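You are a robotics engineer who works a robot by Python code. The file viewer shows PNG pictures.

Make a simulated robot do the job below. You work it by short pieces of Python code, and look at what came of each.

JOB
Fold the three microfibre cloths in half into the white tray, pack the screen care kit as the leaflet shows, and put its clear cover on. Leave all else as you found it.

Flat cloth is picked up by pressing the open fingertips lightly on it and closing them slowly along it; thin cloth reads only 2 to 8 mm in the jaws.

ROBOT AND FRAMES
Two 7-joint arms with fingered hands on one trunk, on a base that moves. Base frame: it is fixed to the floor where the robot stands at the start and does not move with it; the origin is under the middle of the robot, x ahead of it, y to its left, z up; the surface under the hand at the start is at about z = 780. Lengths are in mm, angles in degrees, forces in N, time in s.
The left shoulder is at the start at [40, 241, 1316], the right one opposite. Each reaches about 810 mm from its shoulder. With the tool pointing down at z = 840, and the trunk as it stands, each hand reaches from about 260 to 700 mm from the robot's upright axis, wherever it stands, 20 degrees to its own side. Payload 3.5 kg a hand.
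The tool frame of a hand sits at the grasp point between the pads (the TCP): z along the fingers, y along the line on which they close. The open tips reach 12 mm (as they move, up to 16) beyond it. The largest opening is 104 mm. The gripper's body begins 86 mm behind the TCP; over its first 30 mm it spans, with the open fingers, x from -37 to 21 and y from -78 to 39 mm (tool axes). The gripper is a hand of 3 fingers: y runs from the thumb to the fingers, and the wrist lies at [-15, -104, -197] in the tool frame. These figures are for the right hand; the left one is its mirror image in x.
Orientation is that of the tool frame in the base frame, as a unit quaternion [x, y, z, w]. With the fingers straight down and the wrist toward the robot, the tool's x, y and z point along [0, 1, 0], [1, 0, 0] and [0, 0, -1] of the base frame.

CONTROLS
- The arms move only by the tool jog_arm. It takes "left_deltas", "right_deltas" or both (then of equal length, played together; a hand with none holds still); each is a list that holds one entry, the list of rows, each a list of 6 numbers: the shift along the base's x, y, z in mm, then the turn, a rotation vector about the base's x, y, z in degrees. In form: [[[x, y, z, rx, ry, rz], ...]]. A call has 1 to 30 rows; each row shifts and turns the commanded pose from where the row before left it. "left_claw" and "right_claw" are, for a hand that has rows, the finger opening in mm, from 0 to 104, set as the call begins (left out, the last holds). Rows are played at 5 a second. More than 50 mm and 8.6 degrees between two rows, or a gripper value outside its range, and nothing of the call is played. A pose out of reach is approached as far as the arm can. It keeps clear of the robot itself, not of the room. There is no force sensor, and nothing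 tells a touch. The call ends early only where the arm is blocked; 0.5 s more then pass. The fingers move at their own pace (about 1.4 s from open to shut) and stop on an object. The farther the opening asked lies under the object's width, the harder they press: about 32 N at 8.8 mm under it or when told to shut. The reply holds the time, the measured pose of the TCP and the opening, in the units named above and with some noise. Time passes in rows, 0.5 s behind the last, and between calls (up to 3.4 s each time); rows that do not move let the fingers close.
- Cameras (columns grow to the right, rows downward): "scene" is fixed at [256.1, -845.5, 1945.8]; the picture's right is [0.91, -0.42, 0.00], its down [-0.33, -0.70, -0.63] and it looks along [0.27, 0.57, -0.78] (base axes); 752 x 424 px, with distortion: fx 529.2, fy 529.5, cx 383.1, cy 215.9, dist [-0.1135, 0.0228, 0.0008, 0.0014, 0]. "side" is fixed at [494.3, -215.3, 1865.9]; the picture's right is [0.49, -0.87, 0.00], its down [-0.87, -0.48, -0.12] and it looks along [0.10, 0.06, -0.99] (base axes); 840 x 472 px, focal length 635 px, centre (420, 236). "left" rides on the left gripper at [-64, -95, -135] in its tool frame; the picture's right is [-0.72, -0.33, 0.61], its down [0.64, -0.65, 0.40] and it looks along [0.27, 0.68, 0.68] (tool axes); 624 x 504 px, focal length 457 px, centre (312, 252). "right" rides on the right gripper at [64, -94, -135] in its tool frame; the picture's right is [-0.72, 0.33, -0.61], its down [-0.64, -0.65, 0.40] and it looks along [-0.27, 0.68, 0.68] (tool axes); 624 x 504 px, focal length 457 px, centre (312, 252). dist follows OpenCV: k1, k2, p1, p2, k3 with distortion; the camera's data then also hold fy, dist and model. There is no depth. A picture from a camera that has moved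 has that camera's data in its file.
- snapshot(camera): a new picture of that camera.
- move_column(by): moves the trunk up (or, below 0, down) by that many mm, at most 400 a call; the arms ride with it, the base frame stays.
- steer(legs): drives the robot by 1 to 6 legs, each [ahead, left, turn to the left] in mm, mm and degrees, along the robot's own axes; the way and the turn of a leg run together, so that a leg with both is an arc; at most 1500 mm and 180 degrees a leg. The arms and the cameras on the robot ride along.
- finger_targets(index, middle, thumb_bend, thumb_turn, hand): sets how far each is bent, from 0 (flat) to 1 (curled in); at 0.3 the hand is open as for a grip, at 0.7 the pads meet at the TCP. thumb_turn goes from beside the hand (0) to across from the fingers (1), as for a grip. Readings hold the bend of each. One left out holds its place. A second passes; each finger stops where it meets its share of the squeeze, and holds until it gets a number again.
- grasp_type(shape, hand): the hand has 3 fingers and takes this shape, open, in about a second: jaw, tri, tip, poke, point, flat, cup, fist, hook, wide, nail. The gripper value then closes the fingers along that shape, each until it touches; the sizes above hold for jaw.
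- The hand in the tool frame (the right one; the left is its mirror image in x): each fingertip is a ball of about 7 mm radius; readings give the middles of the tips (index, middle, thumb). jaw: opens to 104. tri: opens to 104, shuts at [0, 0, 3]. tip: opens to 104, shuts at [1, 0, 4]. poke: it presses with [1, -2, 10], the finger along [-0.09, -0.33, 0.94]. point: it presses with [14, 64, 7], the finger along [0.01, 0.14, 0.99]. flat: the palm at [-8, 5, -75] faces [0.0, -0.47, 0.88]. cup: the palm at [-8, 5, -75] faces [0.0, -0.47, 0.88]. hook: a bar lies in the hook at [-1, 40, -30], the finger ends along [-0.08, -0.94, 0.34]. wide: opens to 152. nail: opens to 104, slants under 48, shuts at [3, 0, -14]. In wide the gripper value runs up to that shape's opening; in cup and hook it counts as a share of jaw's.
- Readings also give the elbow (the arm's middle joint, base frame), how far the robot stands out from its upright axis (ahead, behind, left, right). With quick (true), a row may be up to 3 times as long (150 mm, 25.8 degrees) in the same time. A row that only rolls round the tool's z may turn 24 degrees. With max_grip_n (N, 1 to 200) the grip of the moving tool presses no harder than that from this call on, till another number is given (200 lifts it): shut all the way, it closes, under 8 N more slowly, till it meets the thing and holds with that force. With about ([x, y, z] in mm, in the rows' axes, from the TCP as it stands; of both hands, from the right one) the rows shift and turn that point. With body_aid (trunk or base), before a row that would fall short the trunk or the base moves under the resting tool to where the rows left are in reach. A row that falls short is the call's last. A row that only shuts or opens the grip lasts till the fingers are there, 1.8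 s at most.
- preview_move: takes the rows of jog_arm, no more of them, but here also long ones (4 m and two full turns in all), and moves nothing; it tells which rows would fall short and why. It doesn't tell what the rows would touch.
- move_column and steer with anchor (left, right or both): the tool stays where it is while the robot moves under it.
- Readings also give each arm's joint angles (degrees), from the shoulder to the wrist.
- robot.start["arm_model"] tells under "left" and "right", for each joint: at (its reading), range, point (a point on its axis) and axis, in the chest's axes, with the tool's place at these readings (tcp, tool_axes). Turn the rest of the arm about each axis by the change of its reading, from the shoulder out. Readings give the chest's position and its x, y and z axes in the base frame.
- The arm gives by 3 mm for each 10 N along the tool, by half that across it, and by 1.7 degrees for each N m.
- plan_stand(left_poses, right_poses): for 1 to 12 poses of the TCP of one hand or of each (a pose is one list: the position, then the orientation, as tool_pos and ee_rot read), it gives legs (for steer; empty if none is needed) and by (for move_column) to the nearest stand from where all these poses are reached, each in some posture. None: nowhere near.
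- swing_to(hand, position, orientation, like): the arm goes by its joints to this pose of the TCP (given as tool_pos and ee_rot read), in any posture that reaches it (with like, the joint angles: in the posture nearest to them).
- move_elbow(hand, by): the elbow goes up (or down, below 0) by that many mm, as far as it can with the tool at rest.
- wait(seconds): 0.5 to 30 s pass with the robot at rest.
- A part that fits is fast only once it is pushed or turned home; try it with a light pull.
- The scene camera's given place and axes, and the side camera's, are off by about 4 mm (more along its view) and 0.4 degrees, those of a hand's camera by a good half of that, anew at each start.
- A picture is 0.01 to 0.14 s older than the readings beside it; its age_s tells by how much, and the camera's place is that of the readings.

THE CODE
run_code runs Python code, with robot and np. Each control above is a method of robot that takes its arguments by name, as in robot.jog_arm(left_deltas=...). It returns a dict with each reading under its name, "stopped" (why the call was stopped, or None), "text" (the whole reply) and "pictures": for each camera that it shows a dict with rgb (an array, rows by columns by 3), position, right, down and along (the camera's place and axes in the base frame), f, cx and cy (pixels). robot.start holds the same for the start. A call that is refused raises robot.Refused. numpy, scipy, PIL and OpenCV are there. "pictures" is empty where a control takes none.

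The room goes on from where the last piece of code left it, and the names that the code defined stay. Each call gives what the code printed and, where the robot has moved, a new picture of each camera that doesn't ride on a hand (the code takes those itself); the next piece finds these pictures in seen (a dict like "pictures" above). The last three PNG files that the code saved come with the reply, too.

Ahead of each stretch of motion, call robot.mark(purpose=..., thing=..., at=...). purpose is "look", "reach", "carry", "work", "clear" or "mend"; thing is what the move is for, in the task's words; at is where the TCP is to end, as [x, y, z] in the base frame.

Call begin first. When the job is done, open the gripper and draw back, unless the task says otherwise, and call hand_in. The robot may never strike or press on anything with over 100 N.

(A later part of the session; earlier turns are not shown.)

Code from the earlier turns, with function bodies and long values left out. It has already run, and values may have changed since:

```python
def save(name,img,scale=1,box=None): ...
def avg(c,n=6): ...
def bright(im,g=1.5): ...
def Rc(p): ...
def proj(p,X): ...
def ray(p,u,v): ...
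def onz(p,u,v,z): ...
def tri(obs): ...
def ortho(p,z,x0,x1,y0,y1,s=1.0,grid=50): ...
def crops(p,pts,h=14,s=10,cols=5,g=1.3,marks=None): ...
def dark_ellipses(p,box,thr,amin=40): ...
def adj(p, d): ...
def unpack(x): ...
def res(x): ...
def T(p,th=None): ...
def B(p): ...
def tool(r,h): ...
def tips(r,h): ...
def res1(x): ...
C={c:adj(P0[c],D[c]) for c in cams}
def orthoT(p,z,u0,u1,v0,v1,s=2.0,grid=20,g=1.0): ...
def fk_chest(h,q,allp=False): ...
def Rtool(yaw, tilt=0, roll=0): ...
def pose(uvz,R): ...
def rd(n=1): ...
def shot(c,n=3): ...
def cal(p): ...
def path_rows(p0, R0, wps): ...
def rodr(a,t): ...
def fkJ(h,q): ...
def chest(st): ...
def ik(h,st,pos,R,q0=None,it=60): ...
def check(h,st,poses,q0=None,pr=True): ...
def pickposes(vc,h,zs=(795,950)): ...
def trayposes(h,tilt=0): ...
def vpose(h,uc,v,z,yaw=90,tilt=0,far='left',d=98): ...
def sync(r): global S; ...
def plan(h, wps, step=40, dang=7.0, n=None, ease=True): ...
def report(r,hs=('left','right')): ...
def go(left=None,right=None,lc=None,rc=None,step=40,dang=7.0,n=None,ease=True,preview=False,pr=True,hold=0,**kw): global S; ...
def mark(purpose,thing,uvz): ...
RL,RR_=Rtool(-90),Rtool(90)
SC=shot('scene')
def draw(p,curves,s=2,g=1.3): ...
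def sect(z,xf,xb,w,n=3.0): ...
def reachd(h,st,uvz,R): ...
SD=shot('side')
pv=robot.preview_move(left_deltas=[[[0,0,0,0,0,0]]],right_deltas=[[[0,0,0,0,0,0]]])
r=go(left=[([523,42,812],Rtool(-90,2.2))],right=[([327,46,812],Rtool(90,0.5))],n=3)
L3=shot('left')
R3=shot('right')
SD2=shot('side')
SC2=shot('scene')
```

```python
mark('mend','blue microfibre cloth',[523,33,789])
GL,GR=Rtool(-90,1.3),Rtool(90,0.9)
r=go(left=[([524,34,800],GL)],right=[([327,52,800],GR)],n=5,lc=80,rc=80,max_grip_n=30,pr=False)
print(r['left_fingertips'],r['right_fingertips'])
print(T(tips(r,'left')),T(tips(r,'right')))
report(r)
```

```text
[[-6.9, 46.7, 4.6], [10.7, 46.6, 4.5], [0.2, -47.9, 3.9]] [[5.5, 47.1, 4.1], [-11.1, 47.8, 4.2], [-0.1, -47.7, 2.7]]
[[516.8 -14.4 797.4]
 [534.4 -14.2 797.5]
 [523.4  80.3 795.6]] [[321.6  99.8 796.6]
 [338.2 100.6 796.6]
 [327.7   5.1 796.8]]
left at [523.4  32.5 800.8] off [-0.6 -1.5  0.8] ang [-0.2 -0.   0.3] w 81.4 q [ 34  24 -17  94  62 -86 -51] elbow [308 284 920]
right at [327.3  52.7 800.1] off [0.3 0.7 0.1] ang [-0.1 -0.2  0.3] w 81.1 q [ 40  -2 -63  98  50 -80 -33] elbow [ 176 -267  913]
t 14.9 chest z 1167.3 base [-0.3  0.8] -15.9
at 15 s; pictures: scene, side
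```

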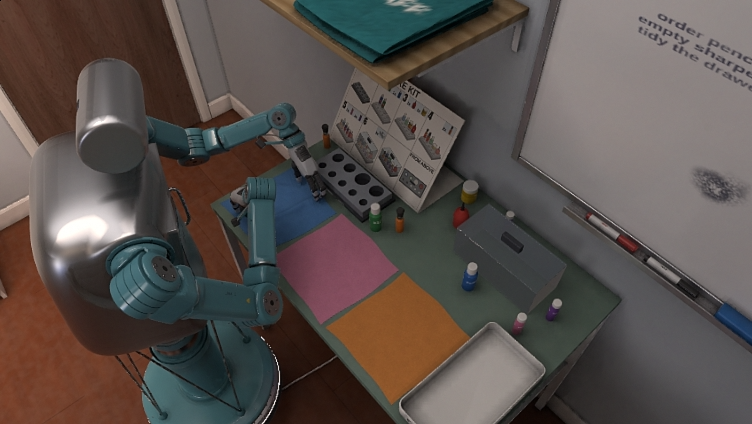

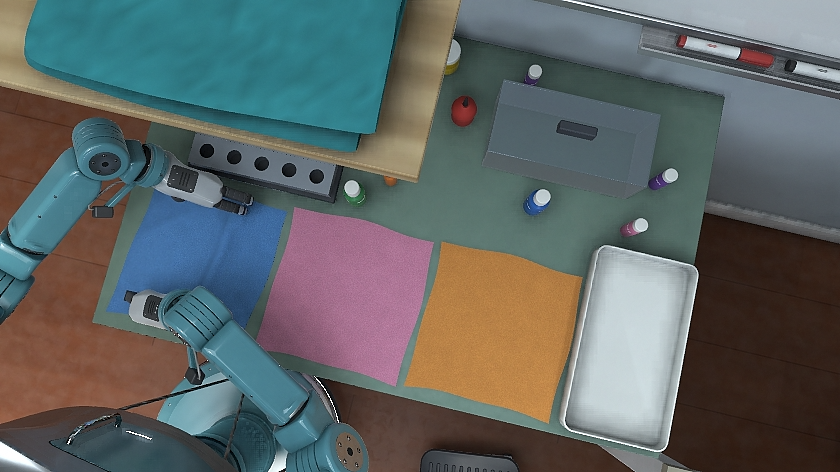

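```python
r=go(left=[([524,34,788],RL)],right=[([327,52,788],RR_)],n=2,pr=True)
print(T(tips(r,'left')),T(tips(r,'right')))
mark('work','blue microfibre cloth',[524,34,788])
r=go(left=[([524,34,788],RL)],right=[([327,52,788],RR_)],n=1,lc=45,rc=45)
print(r['left_fingertips'],r['right_fingertips'])
L3=shot('left'); R3=shot('right'); SD=shot('side')
save('a.png',np.hstack([L3['rgb'],R3['rgb']]),1.4)
save('b.png',orthoT(cal(SD),781,260,600,-120,200,2.5,grid=50,g=1.4))
```

```text
left at [525.3  33.  791.9] off [ 1.3 -1.   3.9] ang [-0.3  0.   0.2] w 81.3 q [ 34  24 -18  93  60 -86 -51] elbow [306 282 922]
right at [326.9  53.8 792. ] off [-0.1  1.8  4. ] ang [ 0.3 -0.4  0.2] w 80.7 q [ 42   0 -66  97  51 -77 -32] elbow [ 185 -274  919]
t 15.8 chest z 1167.6 base [-0.3  0.8] -15.9
[[518.6 -13.8 787.6]
 [537.1 -12.4 788.8]
 [525.5  82.1 789.2]] [[321.2 100.9 788.1]
 [337.4  99.6 789. ]
 [326.6   4.8 788.9]]
left at [525.2  30.3 792.3] off [ 1.2 -3.7  4.3] ang [-0.6 -0.1  0.2] w 61.9 q [ 34  24 -18  93  60 -86 -51] elbow [306 282 922]
right at [326.7  53.7 792.5] off [-0.3  1.7  4.5] ang [ 0.5 -0.4  0.3] w 62.2 q [ 43   0 -66  97  51 -77 -31] elbow [ 185 -274  919]
t 16.5 chest z 1167.2 base [-0.3  0.8] -15.9
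[[-5.5, 34.0, 4.2], [11.2, 41.3, 4.5], [0.2, -37.3, 2.2]] [[6.5, 35.2, 3.8], [-11.3, 38.7, 3.9], [0.1, -41.0, 3.0]]
at 18 s; pictures: scene, side, a.png, b.png
```

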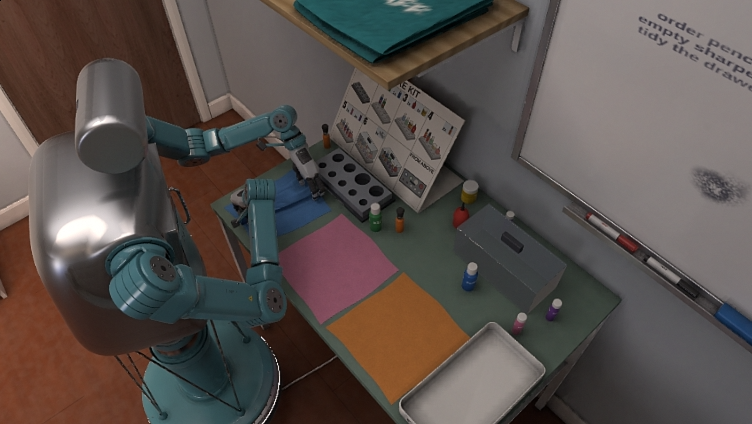

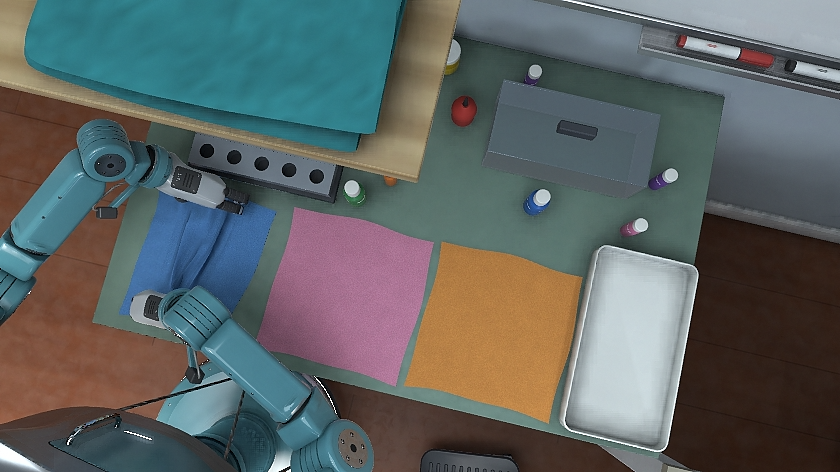

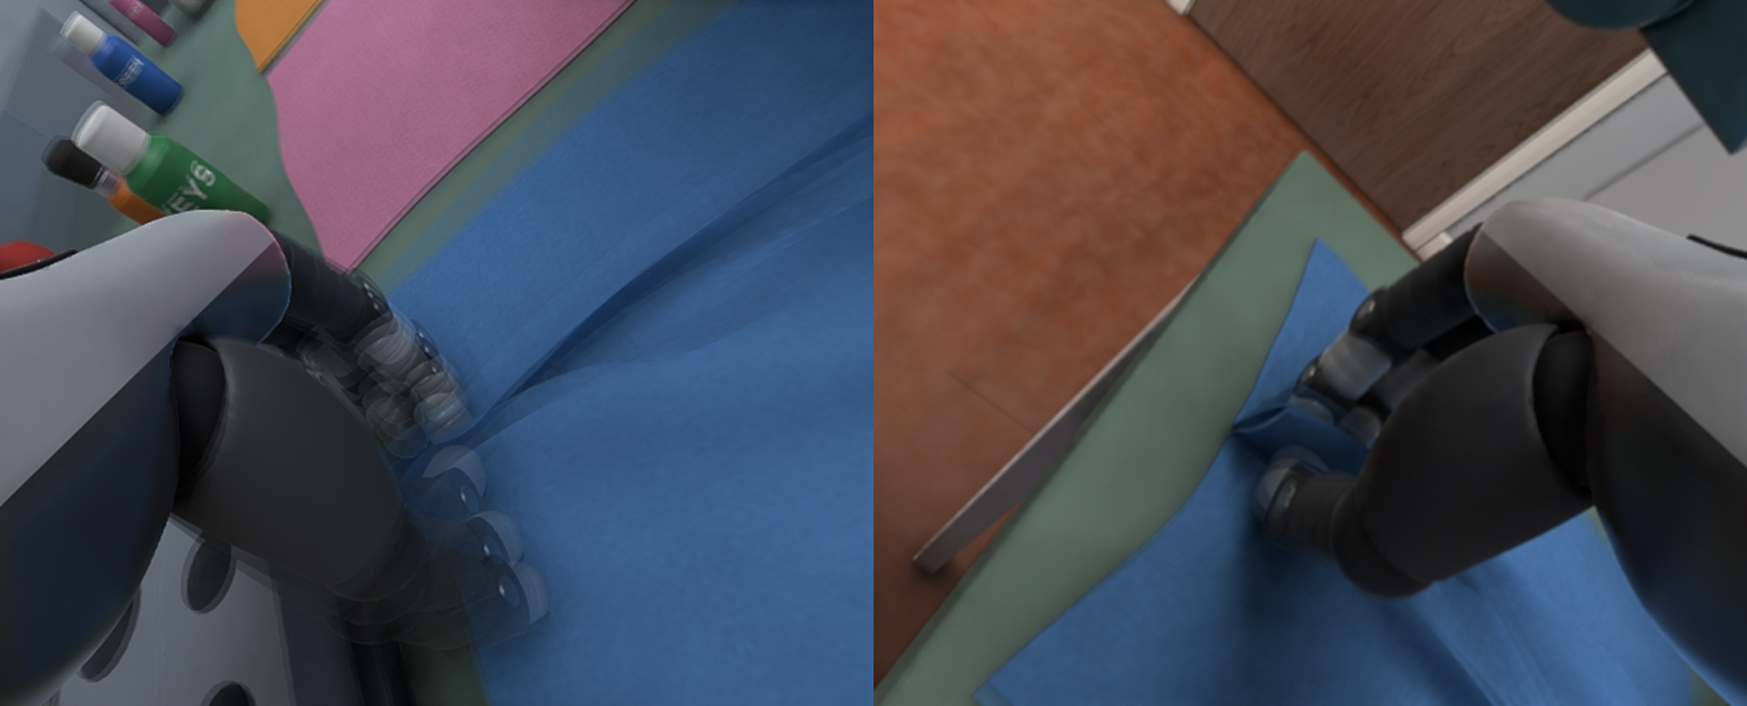

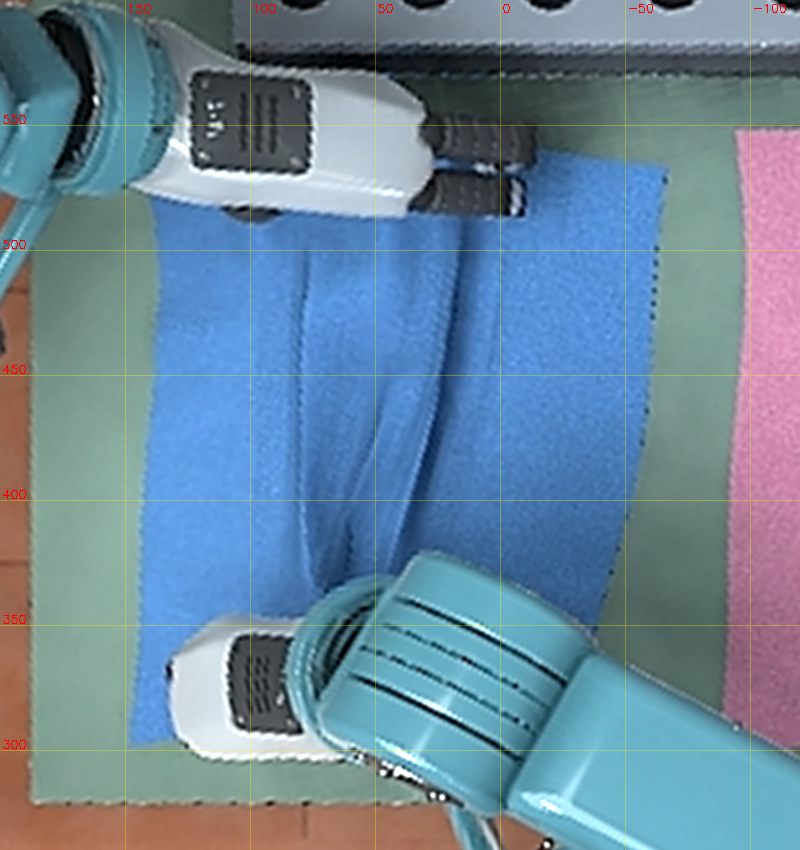

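```python
L3=shot('left',2); R3=shot('right',2)
save('a.png',bright(np.hstack([L3['rgb'],R3['rgb']]),1.4),1.4)
pv=robot.preview_move(left_deltas=[[[0,0,0,0,0,0]]],right_deltas=[[[0,0,0,0,0,0]]]); print(pv)
```

```text
{'stopped': None, 'text': 'every row is in reach\nleft fingertips at the last pose, as now bent (base frame): [[499.0, 141.0, 785.0], [513.0, 151.0, 785.0], [486.0, 210.0, 786.0]]\nright fingertips at the last pose, as now bent (base frame): [[291.0, 148.0, 785.0], [306.0, 160.0, 784.0], [302.0, 129.0, 786.0]]', 'every row is in reach': '', 'left fingertips at the last pose, as now bent (base frame)': [[499.0, 141.0, 785.0], [513.0, 151.0, 785.0], [486.0, 210.0, 786.0]], 'right fingertips at the last pose, as now bent (base frame)': [[291.0, 148.0, 785.0], [306.0, 160.0, 784.0], [302.0, 129.0, 786.0]], 'pictures': {}}
at 18 s; pictures: scene, side, a.png
```

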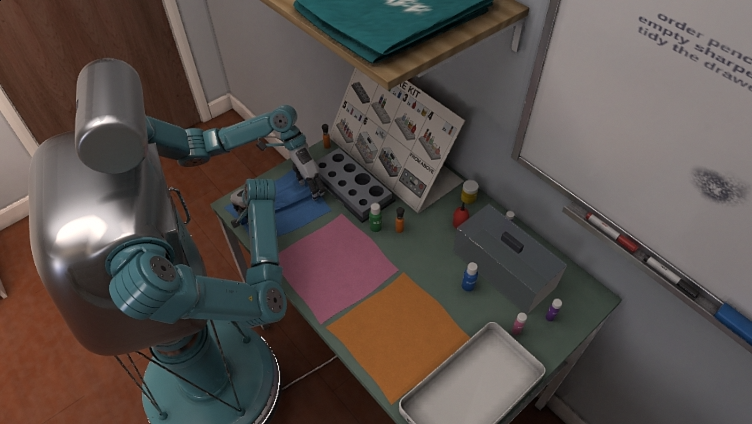

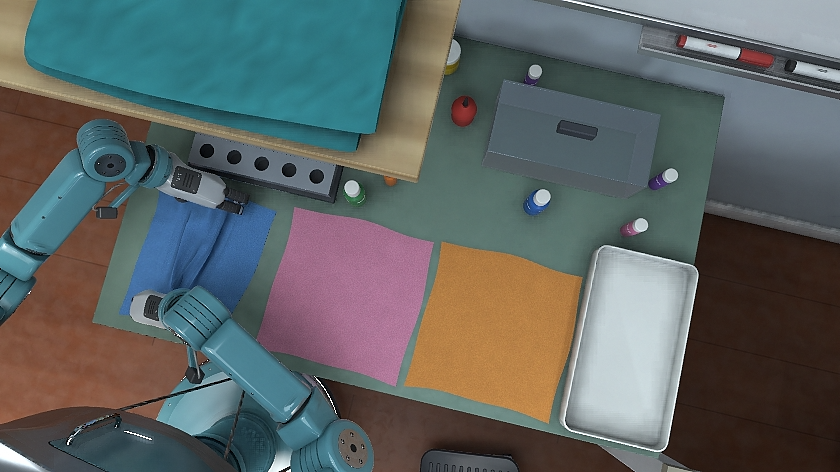

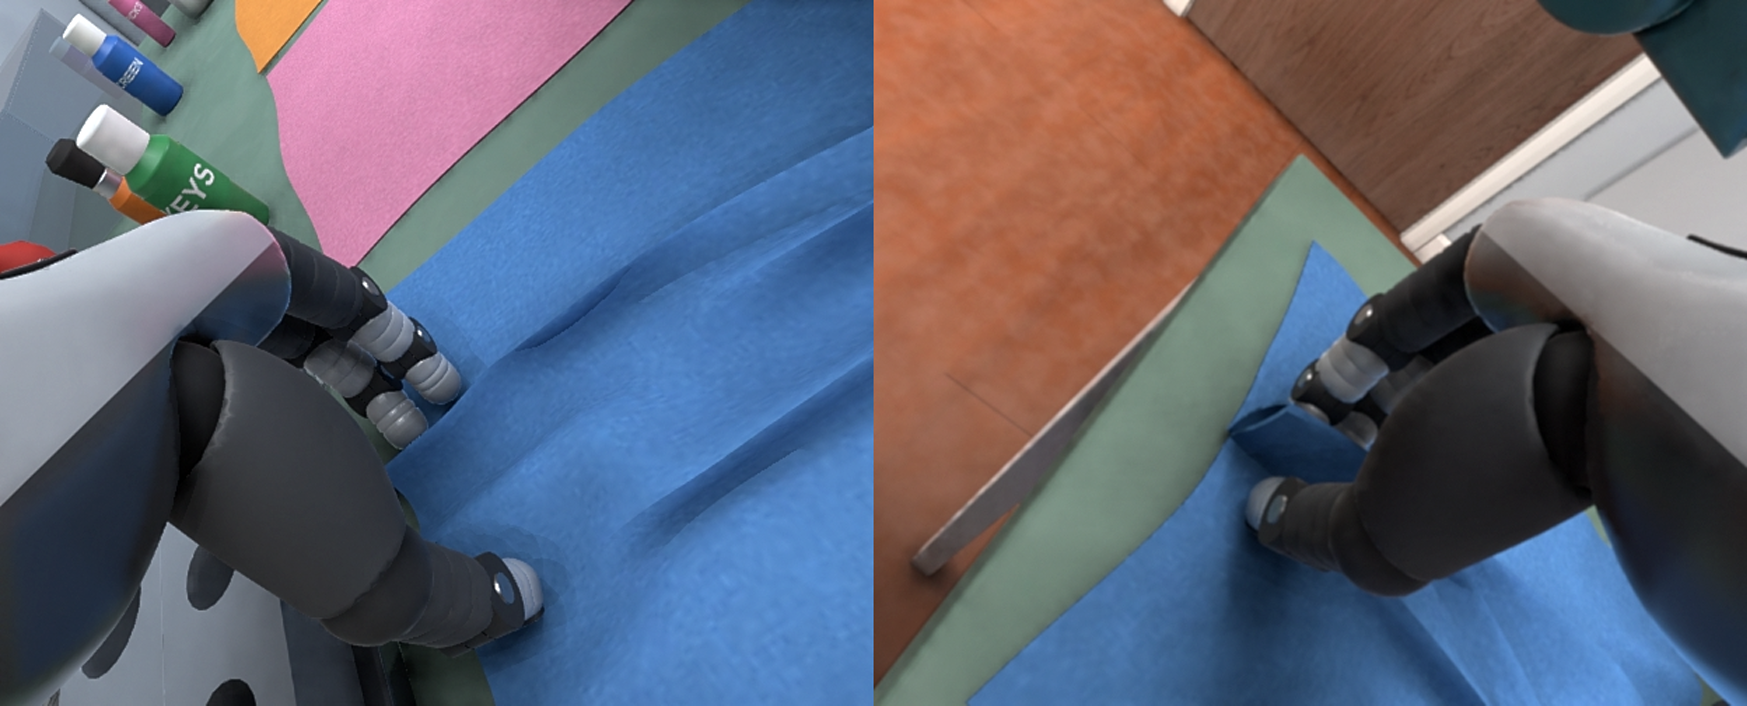

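```python
r=go(left=[([524,34,788.5],RL)],right=[([327,52,788.5],RR_)],n=1,lc=0,rc=0,hold=4)
print(r['left_fingertips'],r['right_fingertips'])
L3=shot('left',1); R3=shot('right',1); SD=shot('side',2)
save('a.png',bright(np.hstack([L3['rgb'],R3['rgb']]),1.4),1.4)
save('b.png',orthoT(cal(SD),781,260,600,-120,200,2.5,grid=50,g=1.4))
```

```text
left at [525.3  33.2 792.2] off [ 1.3 -0.8  3.7] ang [-0.1 -0.1  0.2] w 45.7 q [ 34  24 -18  93  60 -86 -51] elbow [306 282 922]
right at [326.5  53.9 792.3] off [-0.5  1.9  3.8] ang [0.1 0.1 0.2] w 4.6 q [ 43  -1 -66  97  51 -78 -31] elbow [ 184 -268  919]
t 24.1 chest z 1167.2 base [-0.3  0.8] -15.9
[[-5.8, 30.4, 3.5], [10.9, 29.9, 3.5], [0.5, -30.2, 2.9]] [[6.0, 7.3, 2.7], [-12.4, 7.3, 2.0], [0.3, -5.6, 1.4]]
at 24 s; pictures: scene, side, a.png, b.png
```

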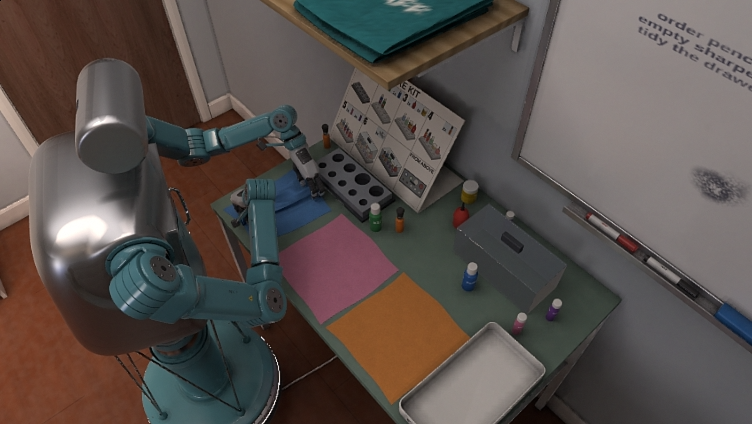

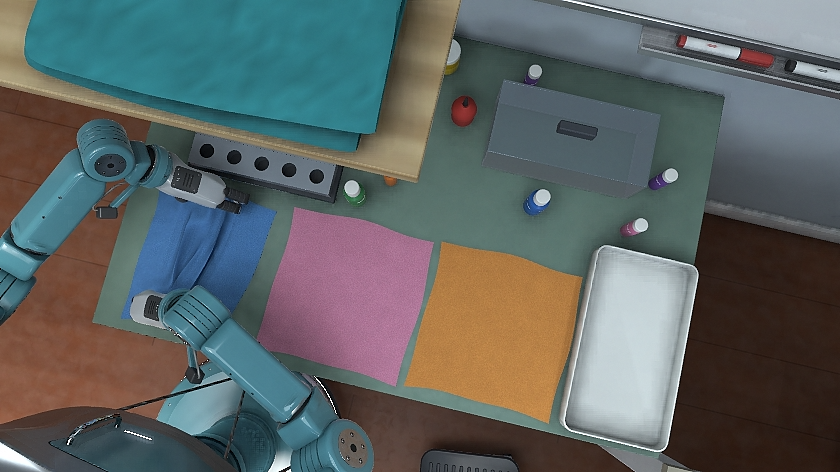

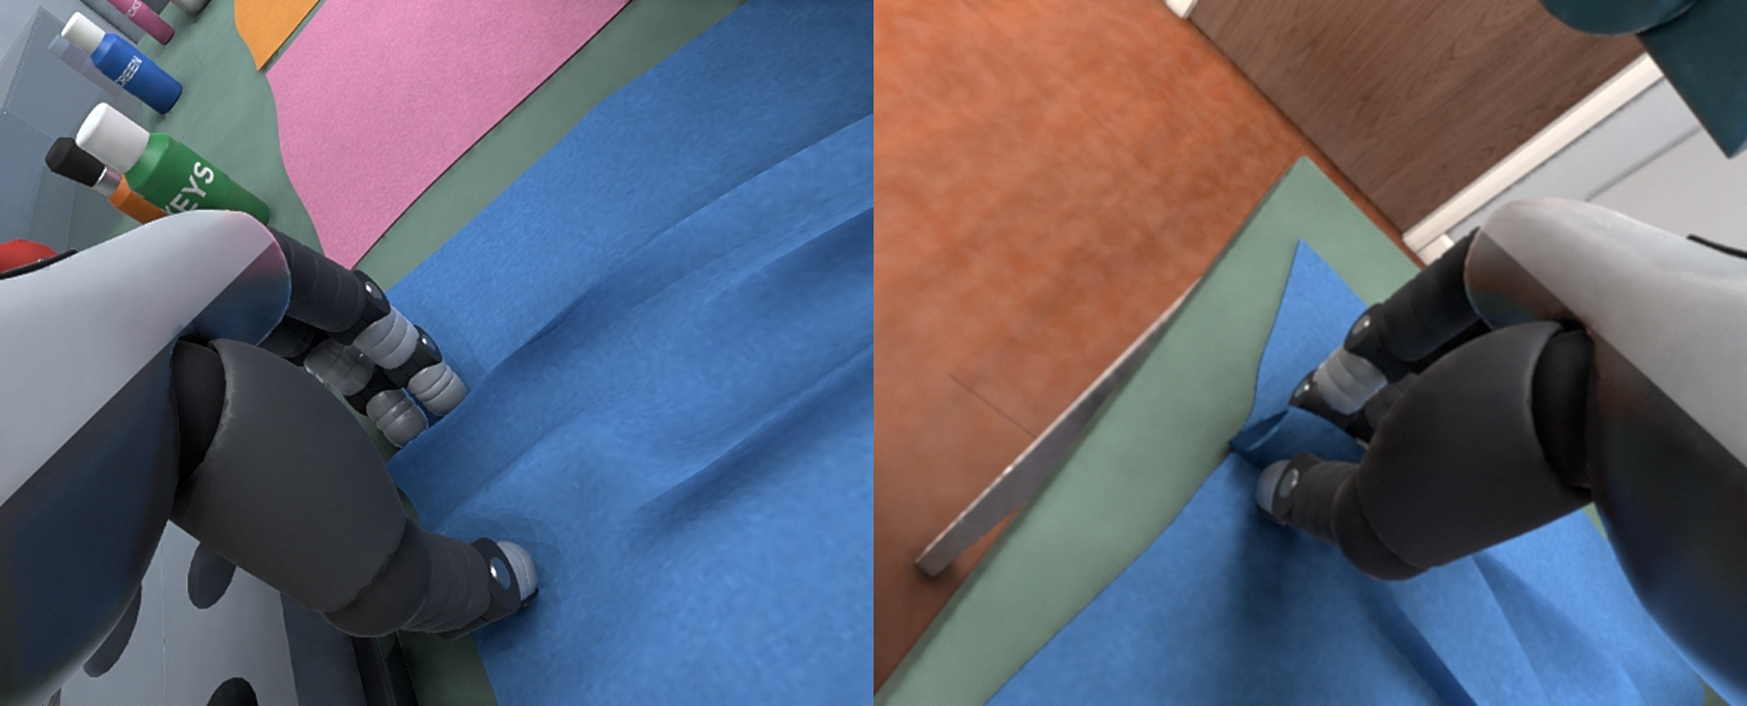

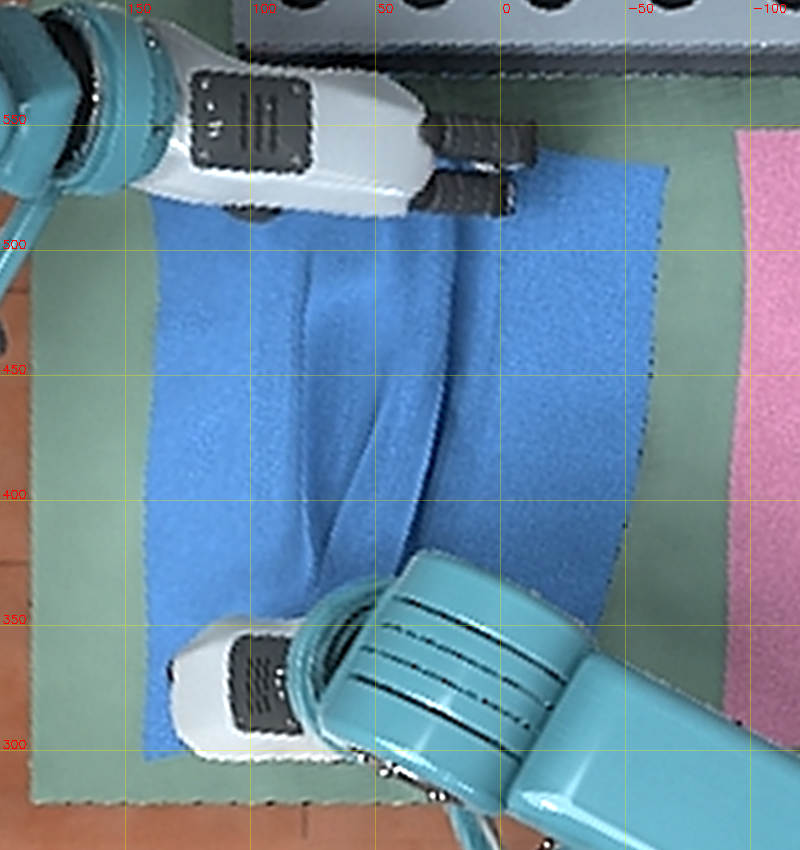

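```python
r=go(left=[([524,34,790.3],RL)],n=1,lc=0,hold=3,max_grip_n=200)
print(r['left_fingertips'],r['right_fingertips'])
L3=shot('left',1); R3=shot('right',1); SD=shot('side',2)
save('a.png',bright(np.hstack([L3['rgb'],R3['rgb']]),1.4),1.4)
save('b.png',orthoT(cal(SD),781,260,600,-120,200,2.5,grid=50,g=1.4))
```

```text
left at [524.8  32.8 792.5] off [ 0.8 -1.2  2.2] ang [-0.1 -0.1  0.3] w 44.3 q [ 34  24 -18  93  60 -86 -51] elbow [306 282 922]
t 25.0 chest z 1167.2 base [-0.3  0.8] -15.9
[[-5.3, 28.8, 4.0], [10.9, 29.9, 3.5], [0.5, -30.2, 2.9]] [[6.0, 7.3, 2.7], [-12.4, 7.3, 2.0], [0.3, -5.6, 1.4]]
at 25 s; pictures: scene, side, a.png, b.png
```

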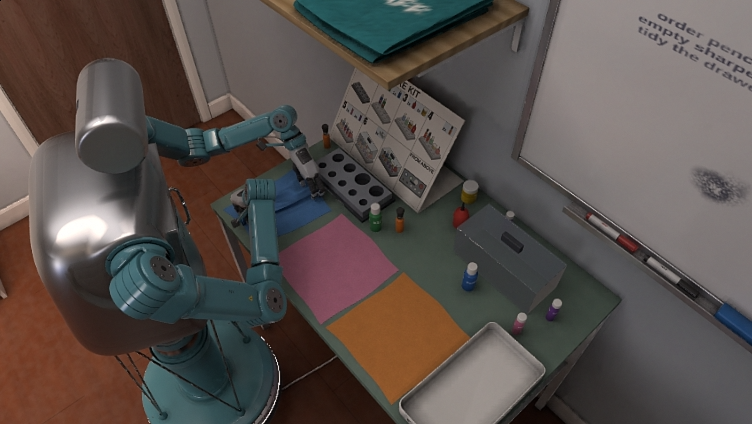

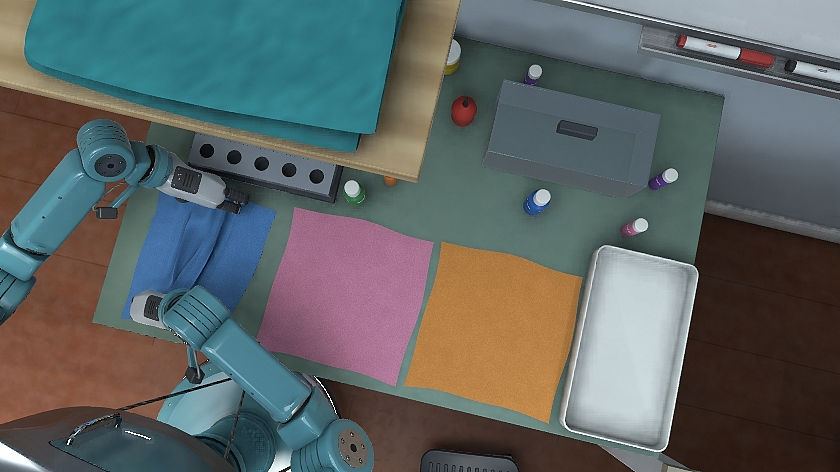

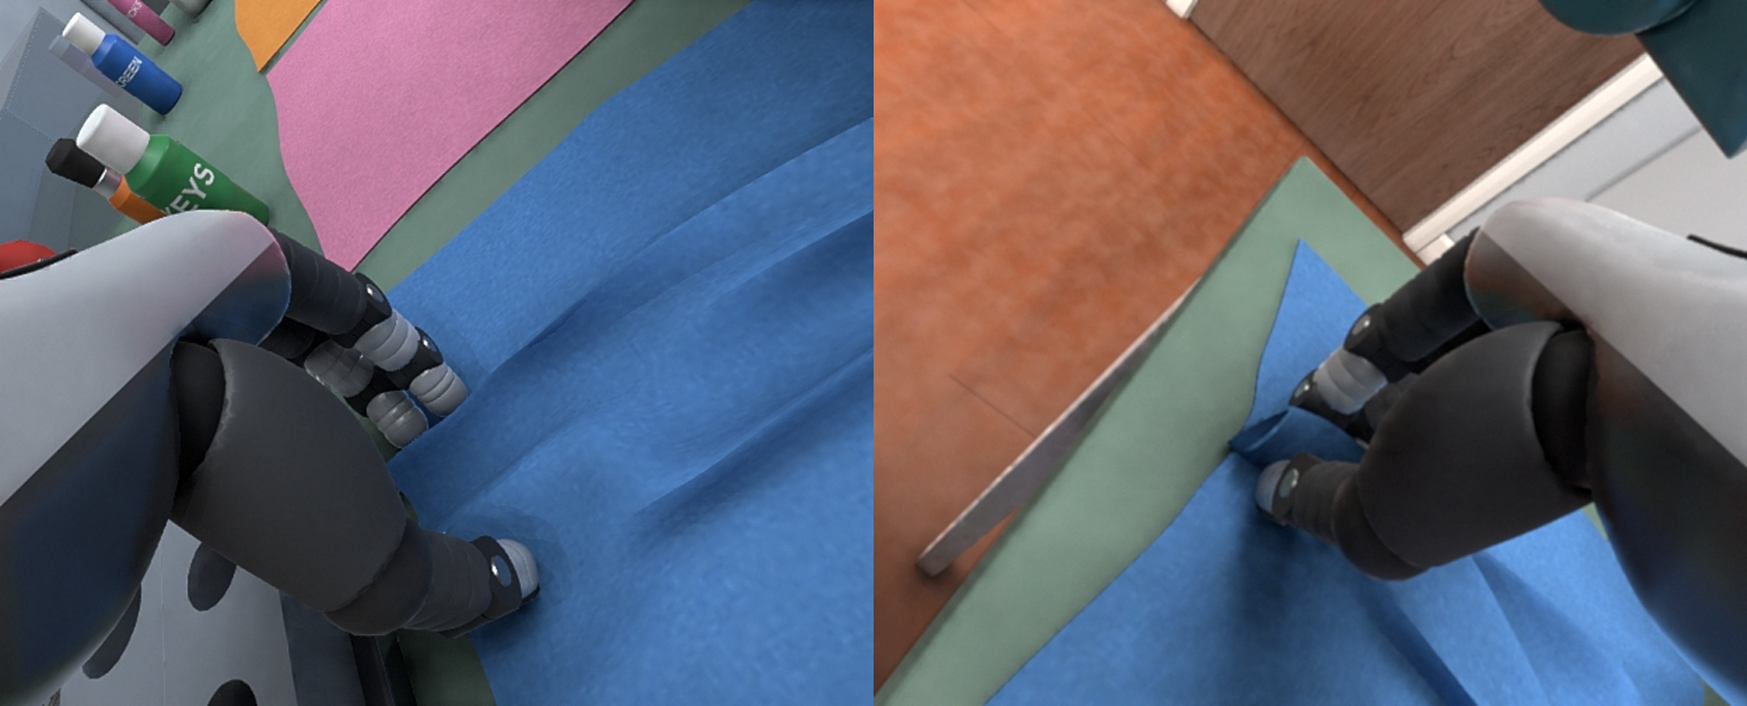

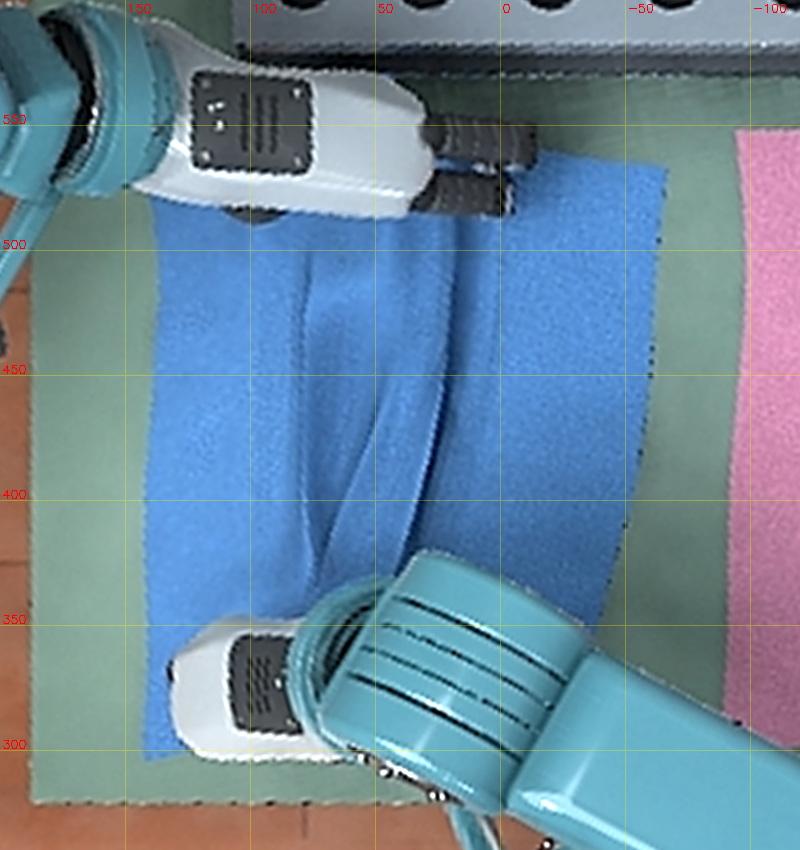

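```python
print(r['text'])
```

```text
clock: 25.0
left_tool_pos: [495.4, 176.2, 792.5]
left_ee_rot: [0.99, 0.142, 0.001, 0.001]
left_width: 44.3
left_shape: jaw
left_bend: [0.53, 0.53, 0.53, 1.0]
left_fingertips: [[-5.3, 28.8, 4.0], [10.9, 29.9, 3.5], [0.5, -30.2, 2.9]]
left_joint angles: [33.9, 24.0, -18.1, 93.1, 60.3, -86.0, -50.8]
left_elbow: [217.0, 355.1, 922.1]
right_tool_pos: [299.0, 141.8, 792.3]
right_ee_rot: [-0.141, 0.99, 0.001, -0.001]
right_width: 4.6
right_shape: jaw
right_bend: [0.7, 0.7, 0.68, 1.0]
right_fingertips: [[6.0, 7.3, 2.7], [-12.4, 7.3, 2.0], [0.3, -5.6, 1.4]]
right_joint angles: [42.6, -0.7, -66.1, 96.9, 51.4, -77.5, -31.3]
right_elbow: [251.0, -206.4, 919.3]
left joints allow a turn about the tool's z of: [140.0, -90.0]
trunk travel left (down, up): [-261.0, 493.0]
robot x, y, heading: [-0.5, 0.7, 0.1]
stands out: [538.0, 240.0, 425.0, 302.0]
chest position: [56.9, -1.4, 1167.2]
chest axes: [[0.9871, 0.0, -0.1599], [0.0, 1.0, 0.0], [0.1599, 0.0, 0.9871]]
at 25 s; pictures: none, as the robot has not moved
```

```python
mark('mend','blue microfibre cloth',[524,34,790])
r=go(left=[([524,34,790.3],RL)],n=1,lc=50)
r=go(left=[([524,34,790.0],RL)],n=1,lc=0,hold=4)
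print(r['left_fingertips'],r['right_fingertips'])
L3=shot('left',1); R3=shot('right',1); SD=shot('side',2)
save('a.png',bright(np.hstack([L3['rgb'],R3['rgb']]),1.4),1.4)
save('b.png',orthoT(cal(SD),781,260,600,-120,200,2.5,grid=50,g=1.4))
```

```text
left at [522.8  32.5 792.4] off [-1.2 -1.5  2.1] ang [-0.1  0.   0.2] w 51.0 q [ 34  24 -18  93  60 -86 -51] elbow [308 279 921]
t 25.9 chest z 1167.2 base [-0.3  0.8] -15.9
left at [522.9  31.7 792.8] off [-1.1 -2.3  2.8] ang [-0.3  0.   0.2] w 19.0 q [ 34  24 -18  93  60 -86 -51] elbow [308 279 921]
t 27.4 chest z 1167.2 base [-0.3  0.8] -15.9
[[-5.5, 18.5, 3.5], [11.1, 17.0, 3.7], [0.3, -19.1, 4.2]] [[6.0, 7.3, 2.7], [-12.4, 7.3, 2.0], [0.3, -5.6, 1.4]]
at 28 s; pictures: scene, side, a.png, b.png
```

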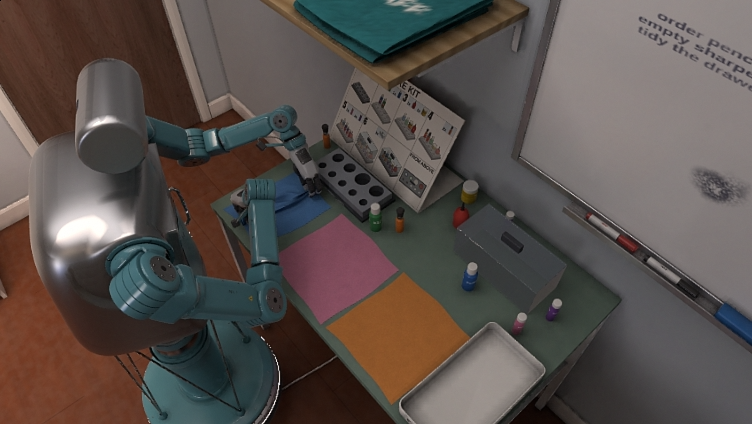

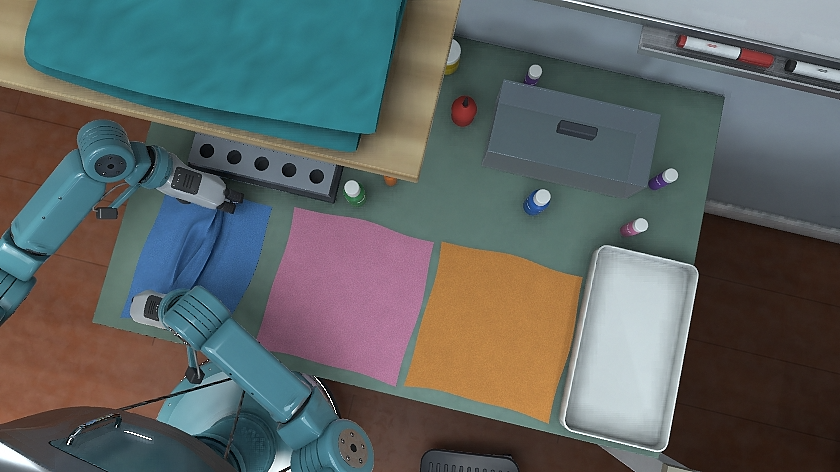

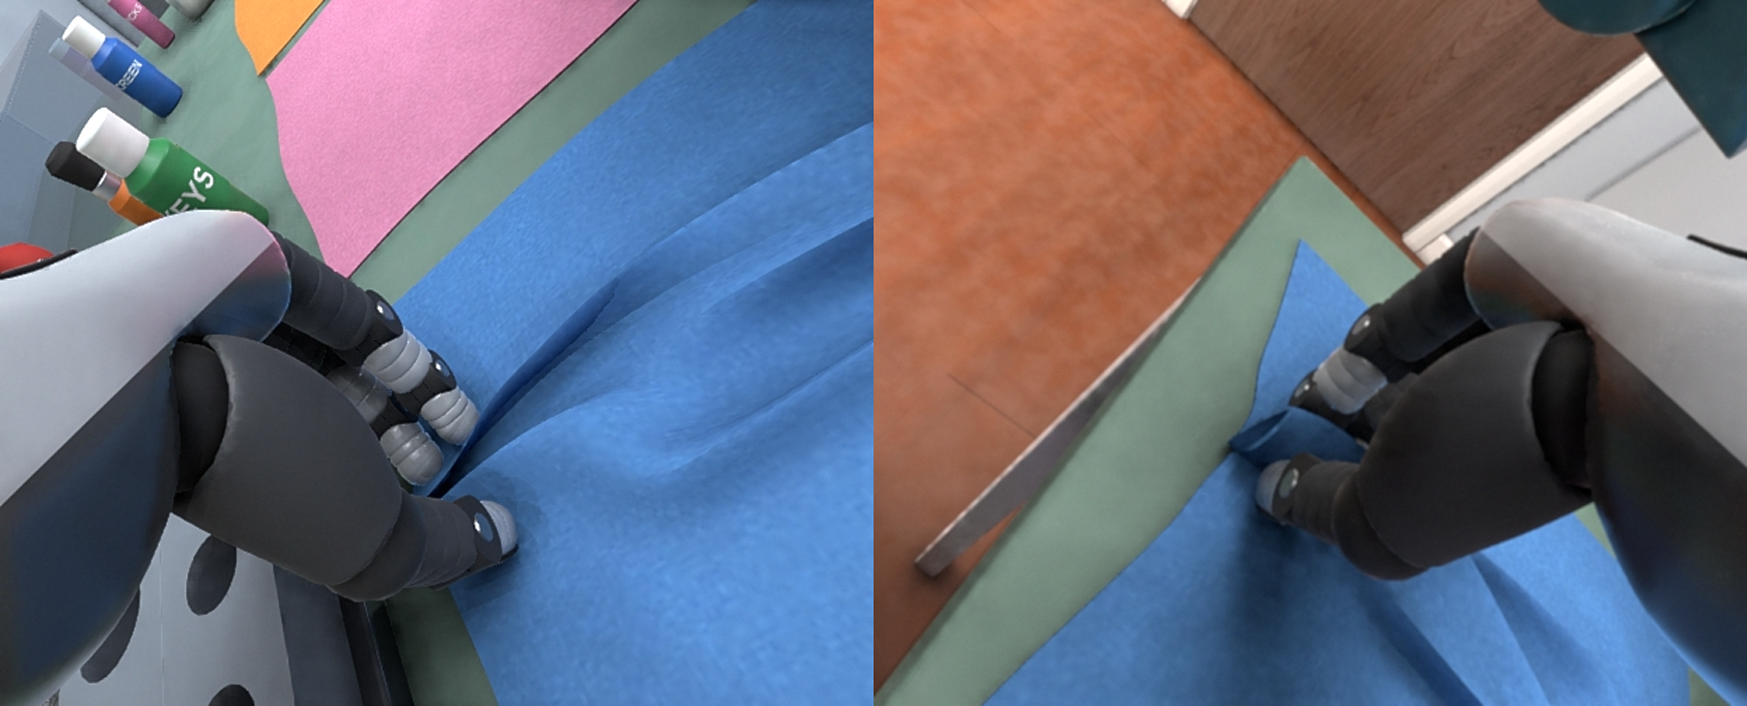

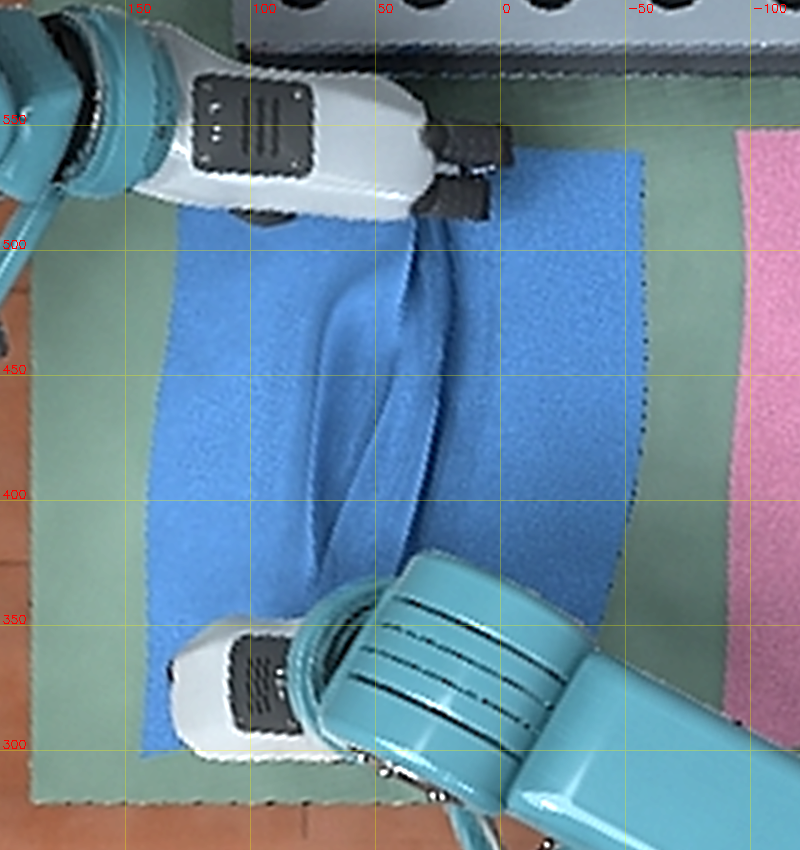

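```python
r=go(left=[([524,34,791.0],RL)],n=1,lc=0,hold=1)
print(r['left_fingertips'],r['right_fingertips'])
L3=shot('left',1)
save('a.png',bright(L3['rgb'],1.4),2)
```

```text
left at [523.   32.2 792.9] off [-1.  -1.8  1.9] ang [-0.1  0.1  0.1] w 5.3 q [ 34  24 -18  93  60 -86 -51] elbow [308 281 923]
t 28.8 chest z 1167.1 base [-0.3  0.8] -15.9
[[-2.3, 13.5, 3.3], [11.2, 11.3, 2.9], [-1.0, -0.9, 2.1]] [[6.0, 7.3, 2.7], [-12.4, 7.3, 2.0], [0.3, -5.6, 1.4]]
at 29 s; pictures: scene, side, a.png
```

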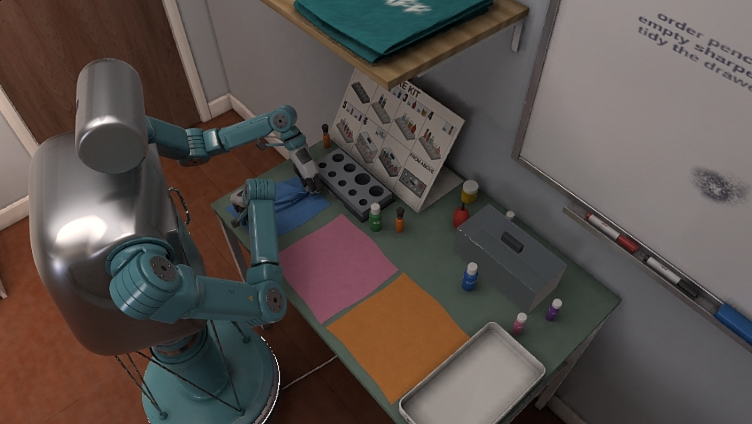

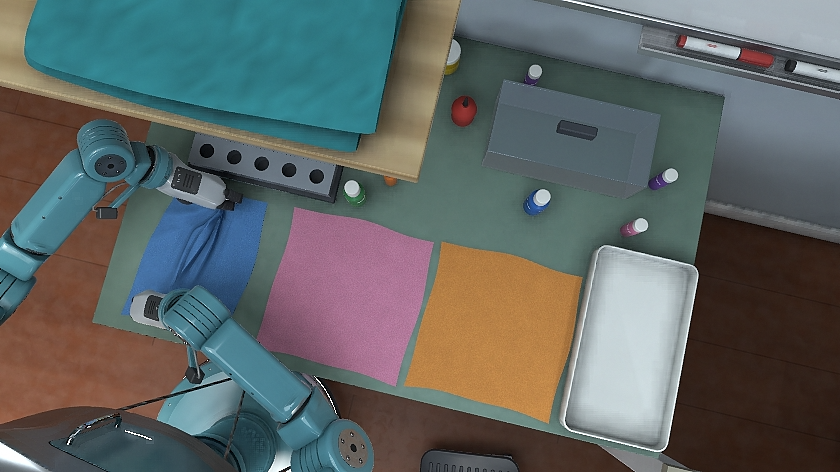

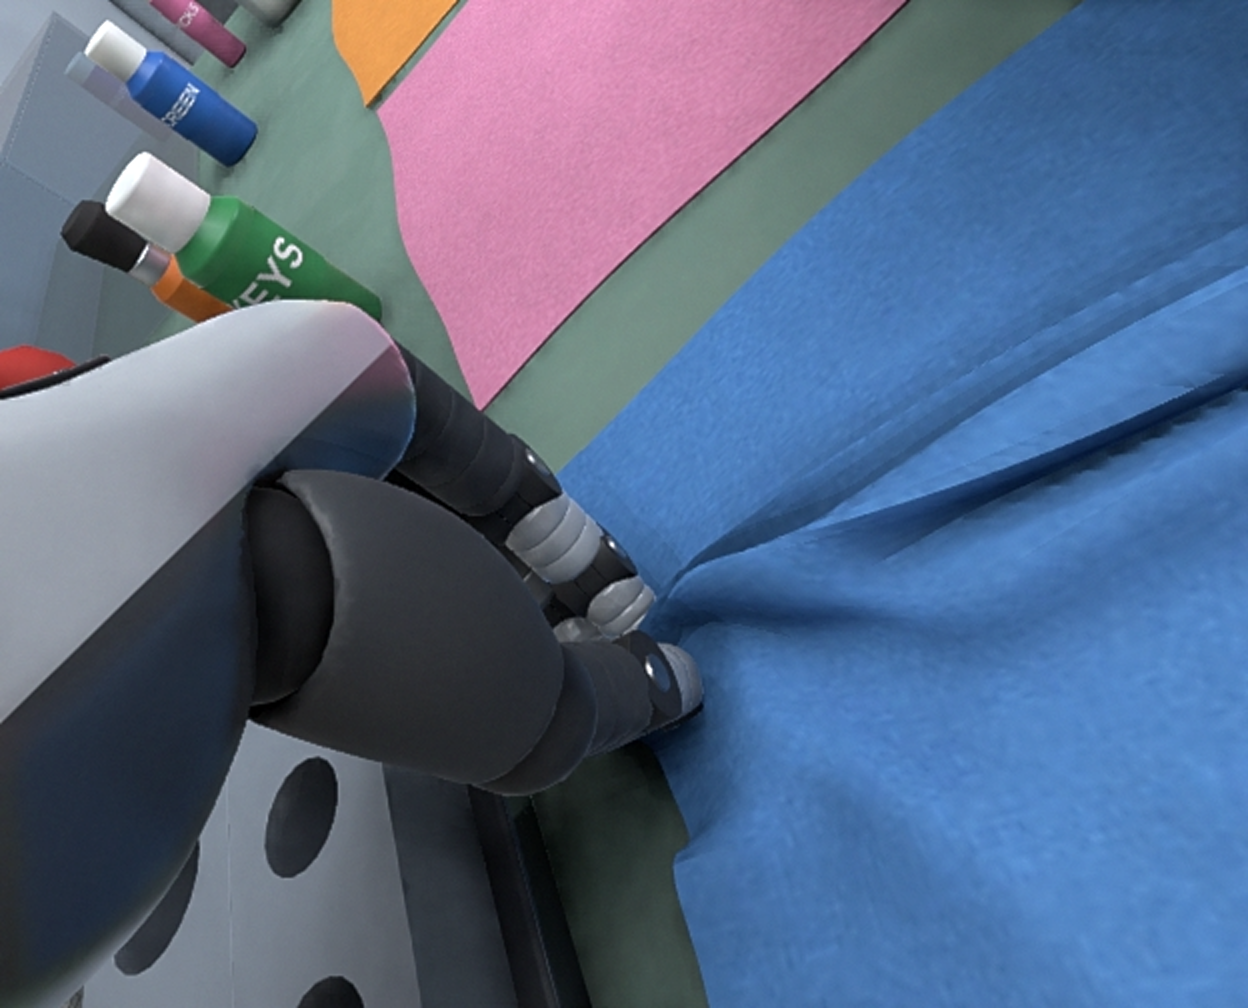

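```python
mark('carry','blue microfibre cloth',[524,34,850])
r=go(left=[([524,36,840],RL)],right=[([327,48,840],RR_)],n=5)
print(r['left_fingertips'],r['right_fingertips'])
L3=shot('left',1); R3=shot('right',1)
save('a.png',bright(np.hstack([L3['rgb'],R3['rgb']]),1.4),1.4)
```

```text
left at [522.4  34.7 840. ] off [-1.6 -1.3  0. ] ang [0.  0.  0.3] w 4.7 q [ 37  25 -16  98  62 -93 -46] elbow [323 283 931]
right at [327.1  49.8 840.3] off [0.1 1.8 0.3] ang [-0.1 -0.1  0.2] w 4.1 q [ 46  -2 -64 102  54 -84 -26] elbow [ 203 -275  930]
t 30.4 chest z 1167.1 base [-0.3  0.8] -15.9
[[-2.3, 13.5, 3.3], [11.2, 11.3, 2.9], [-1.0, -0.9, 2.1]] [[6.6, 7.6, 2.7], [-8.6, 7.0, 1.7], [1.0, -7.0, 1.2]]
at 31 s; pictures: scene, side, a.png
```

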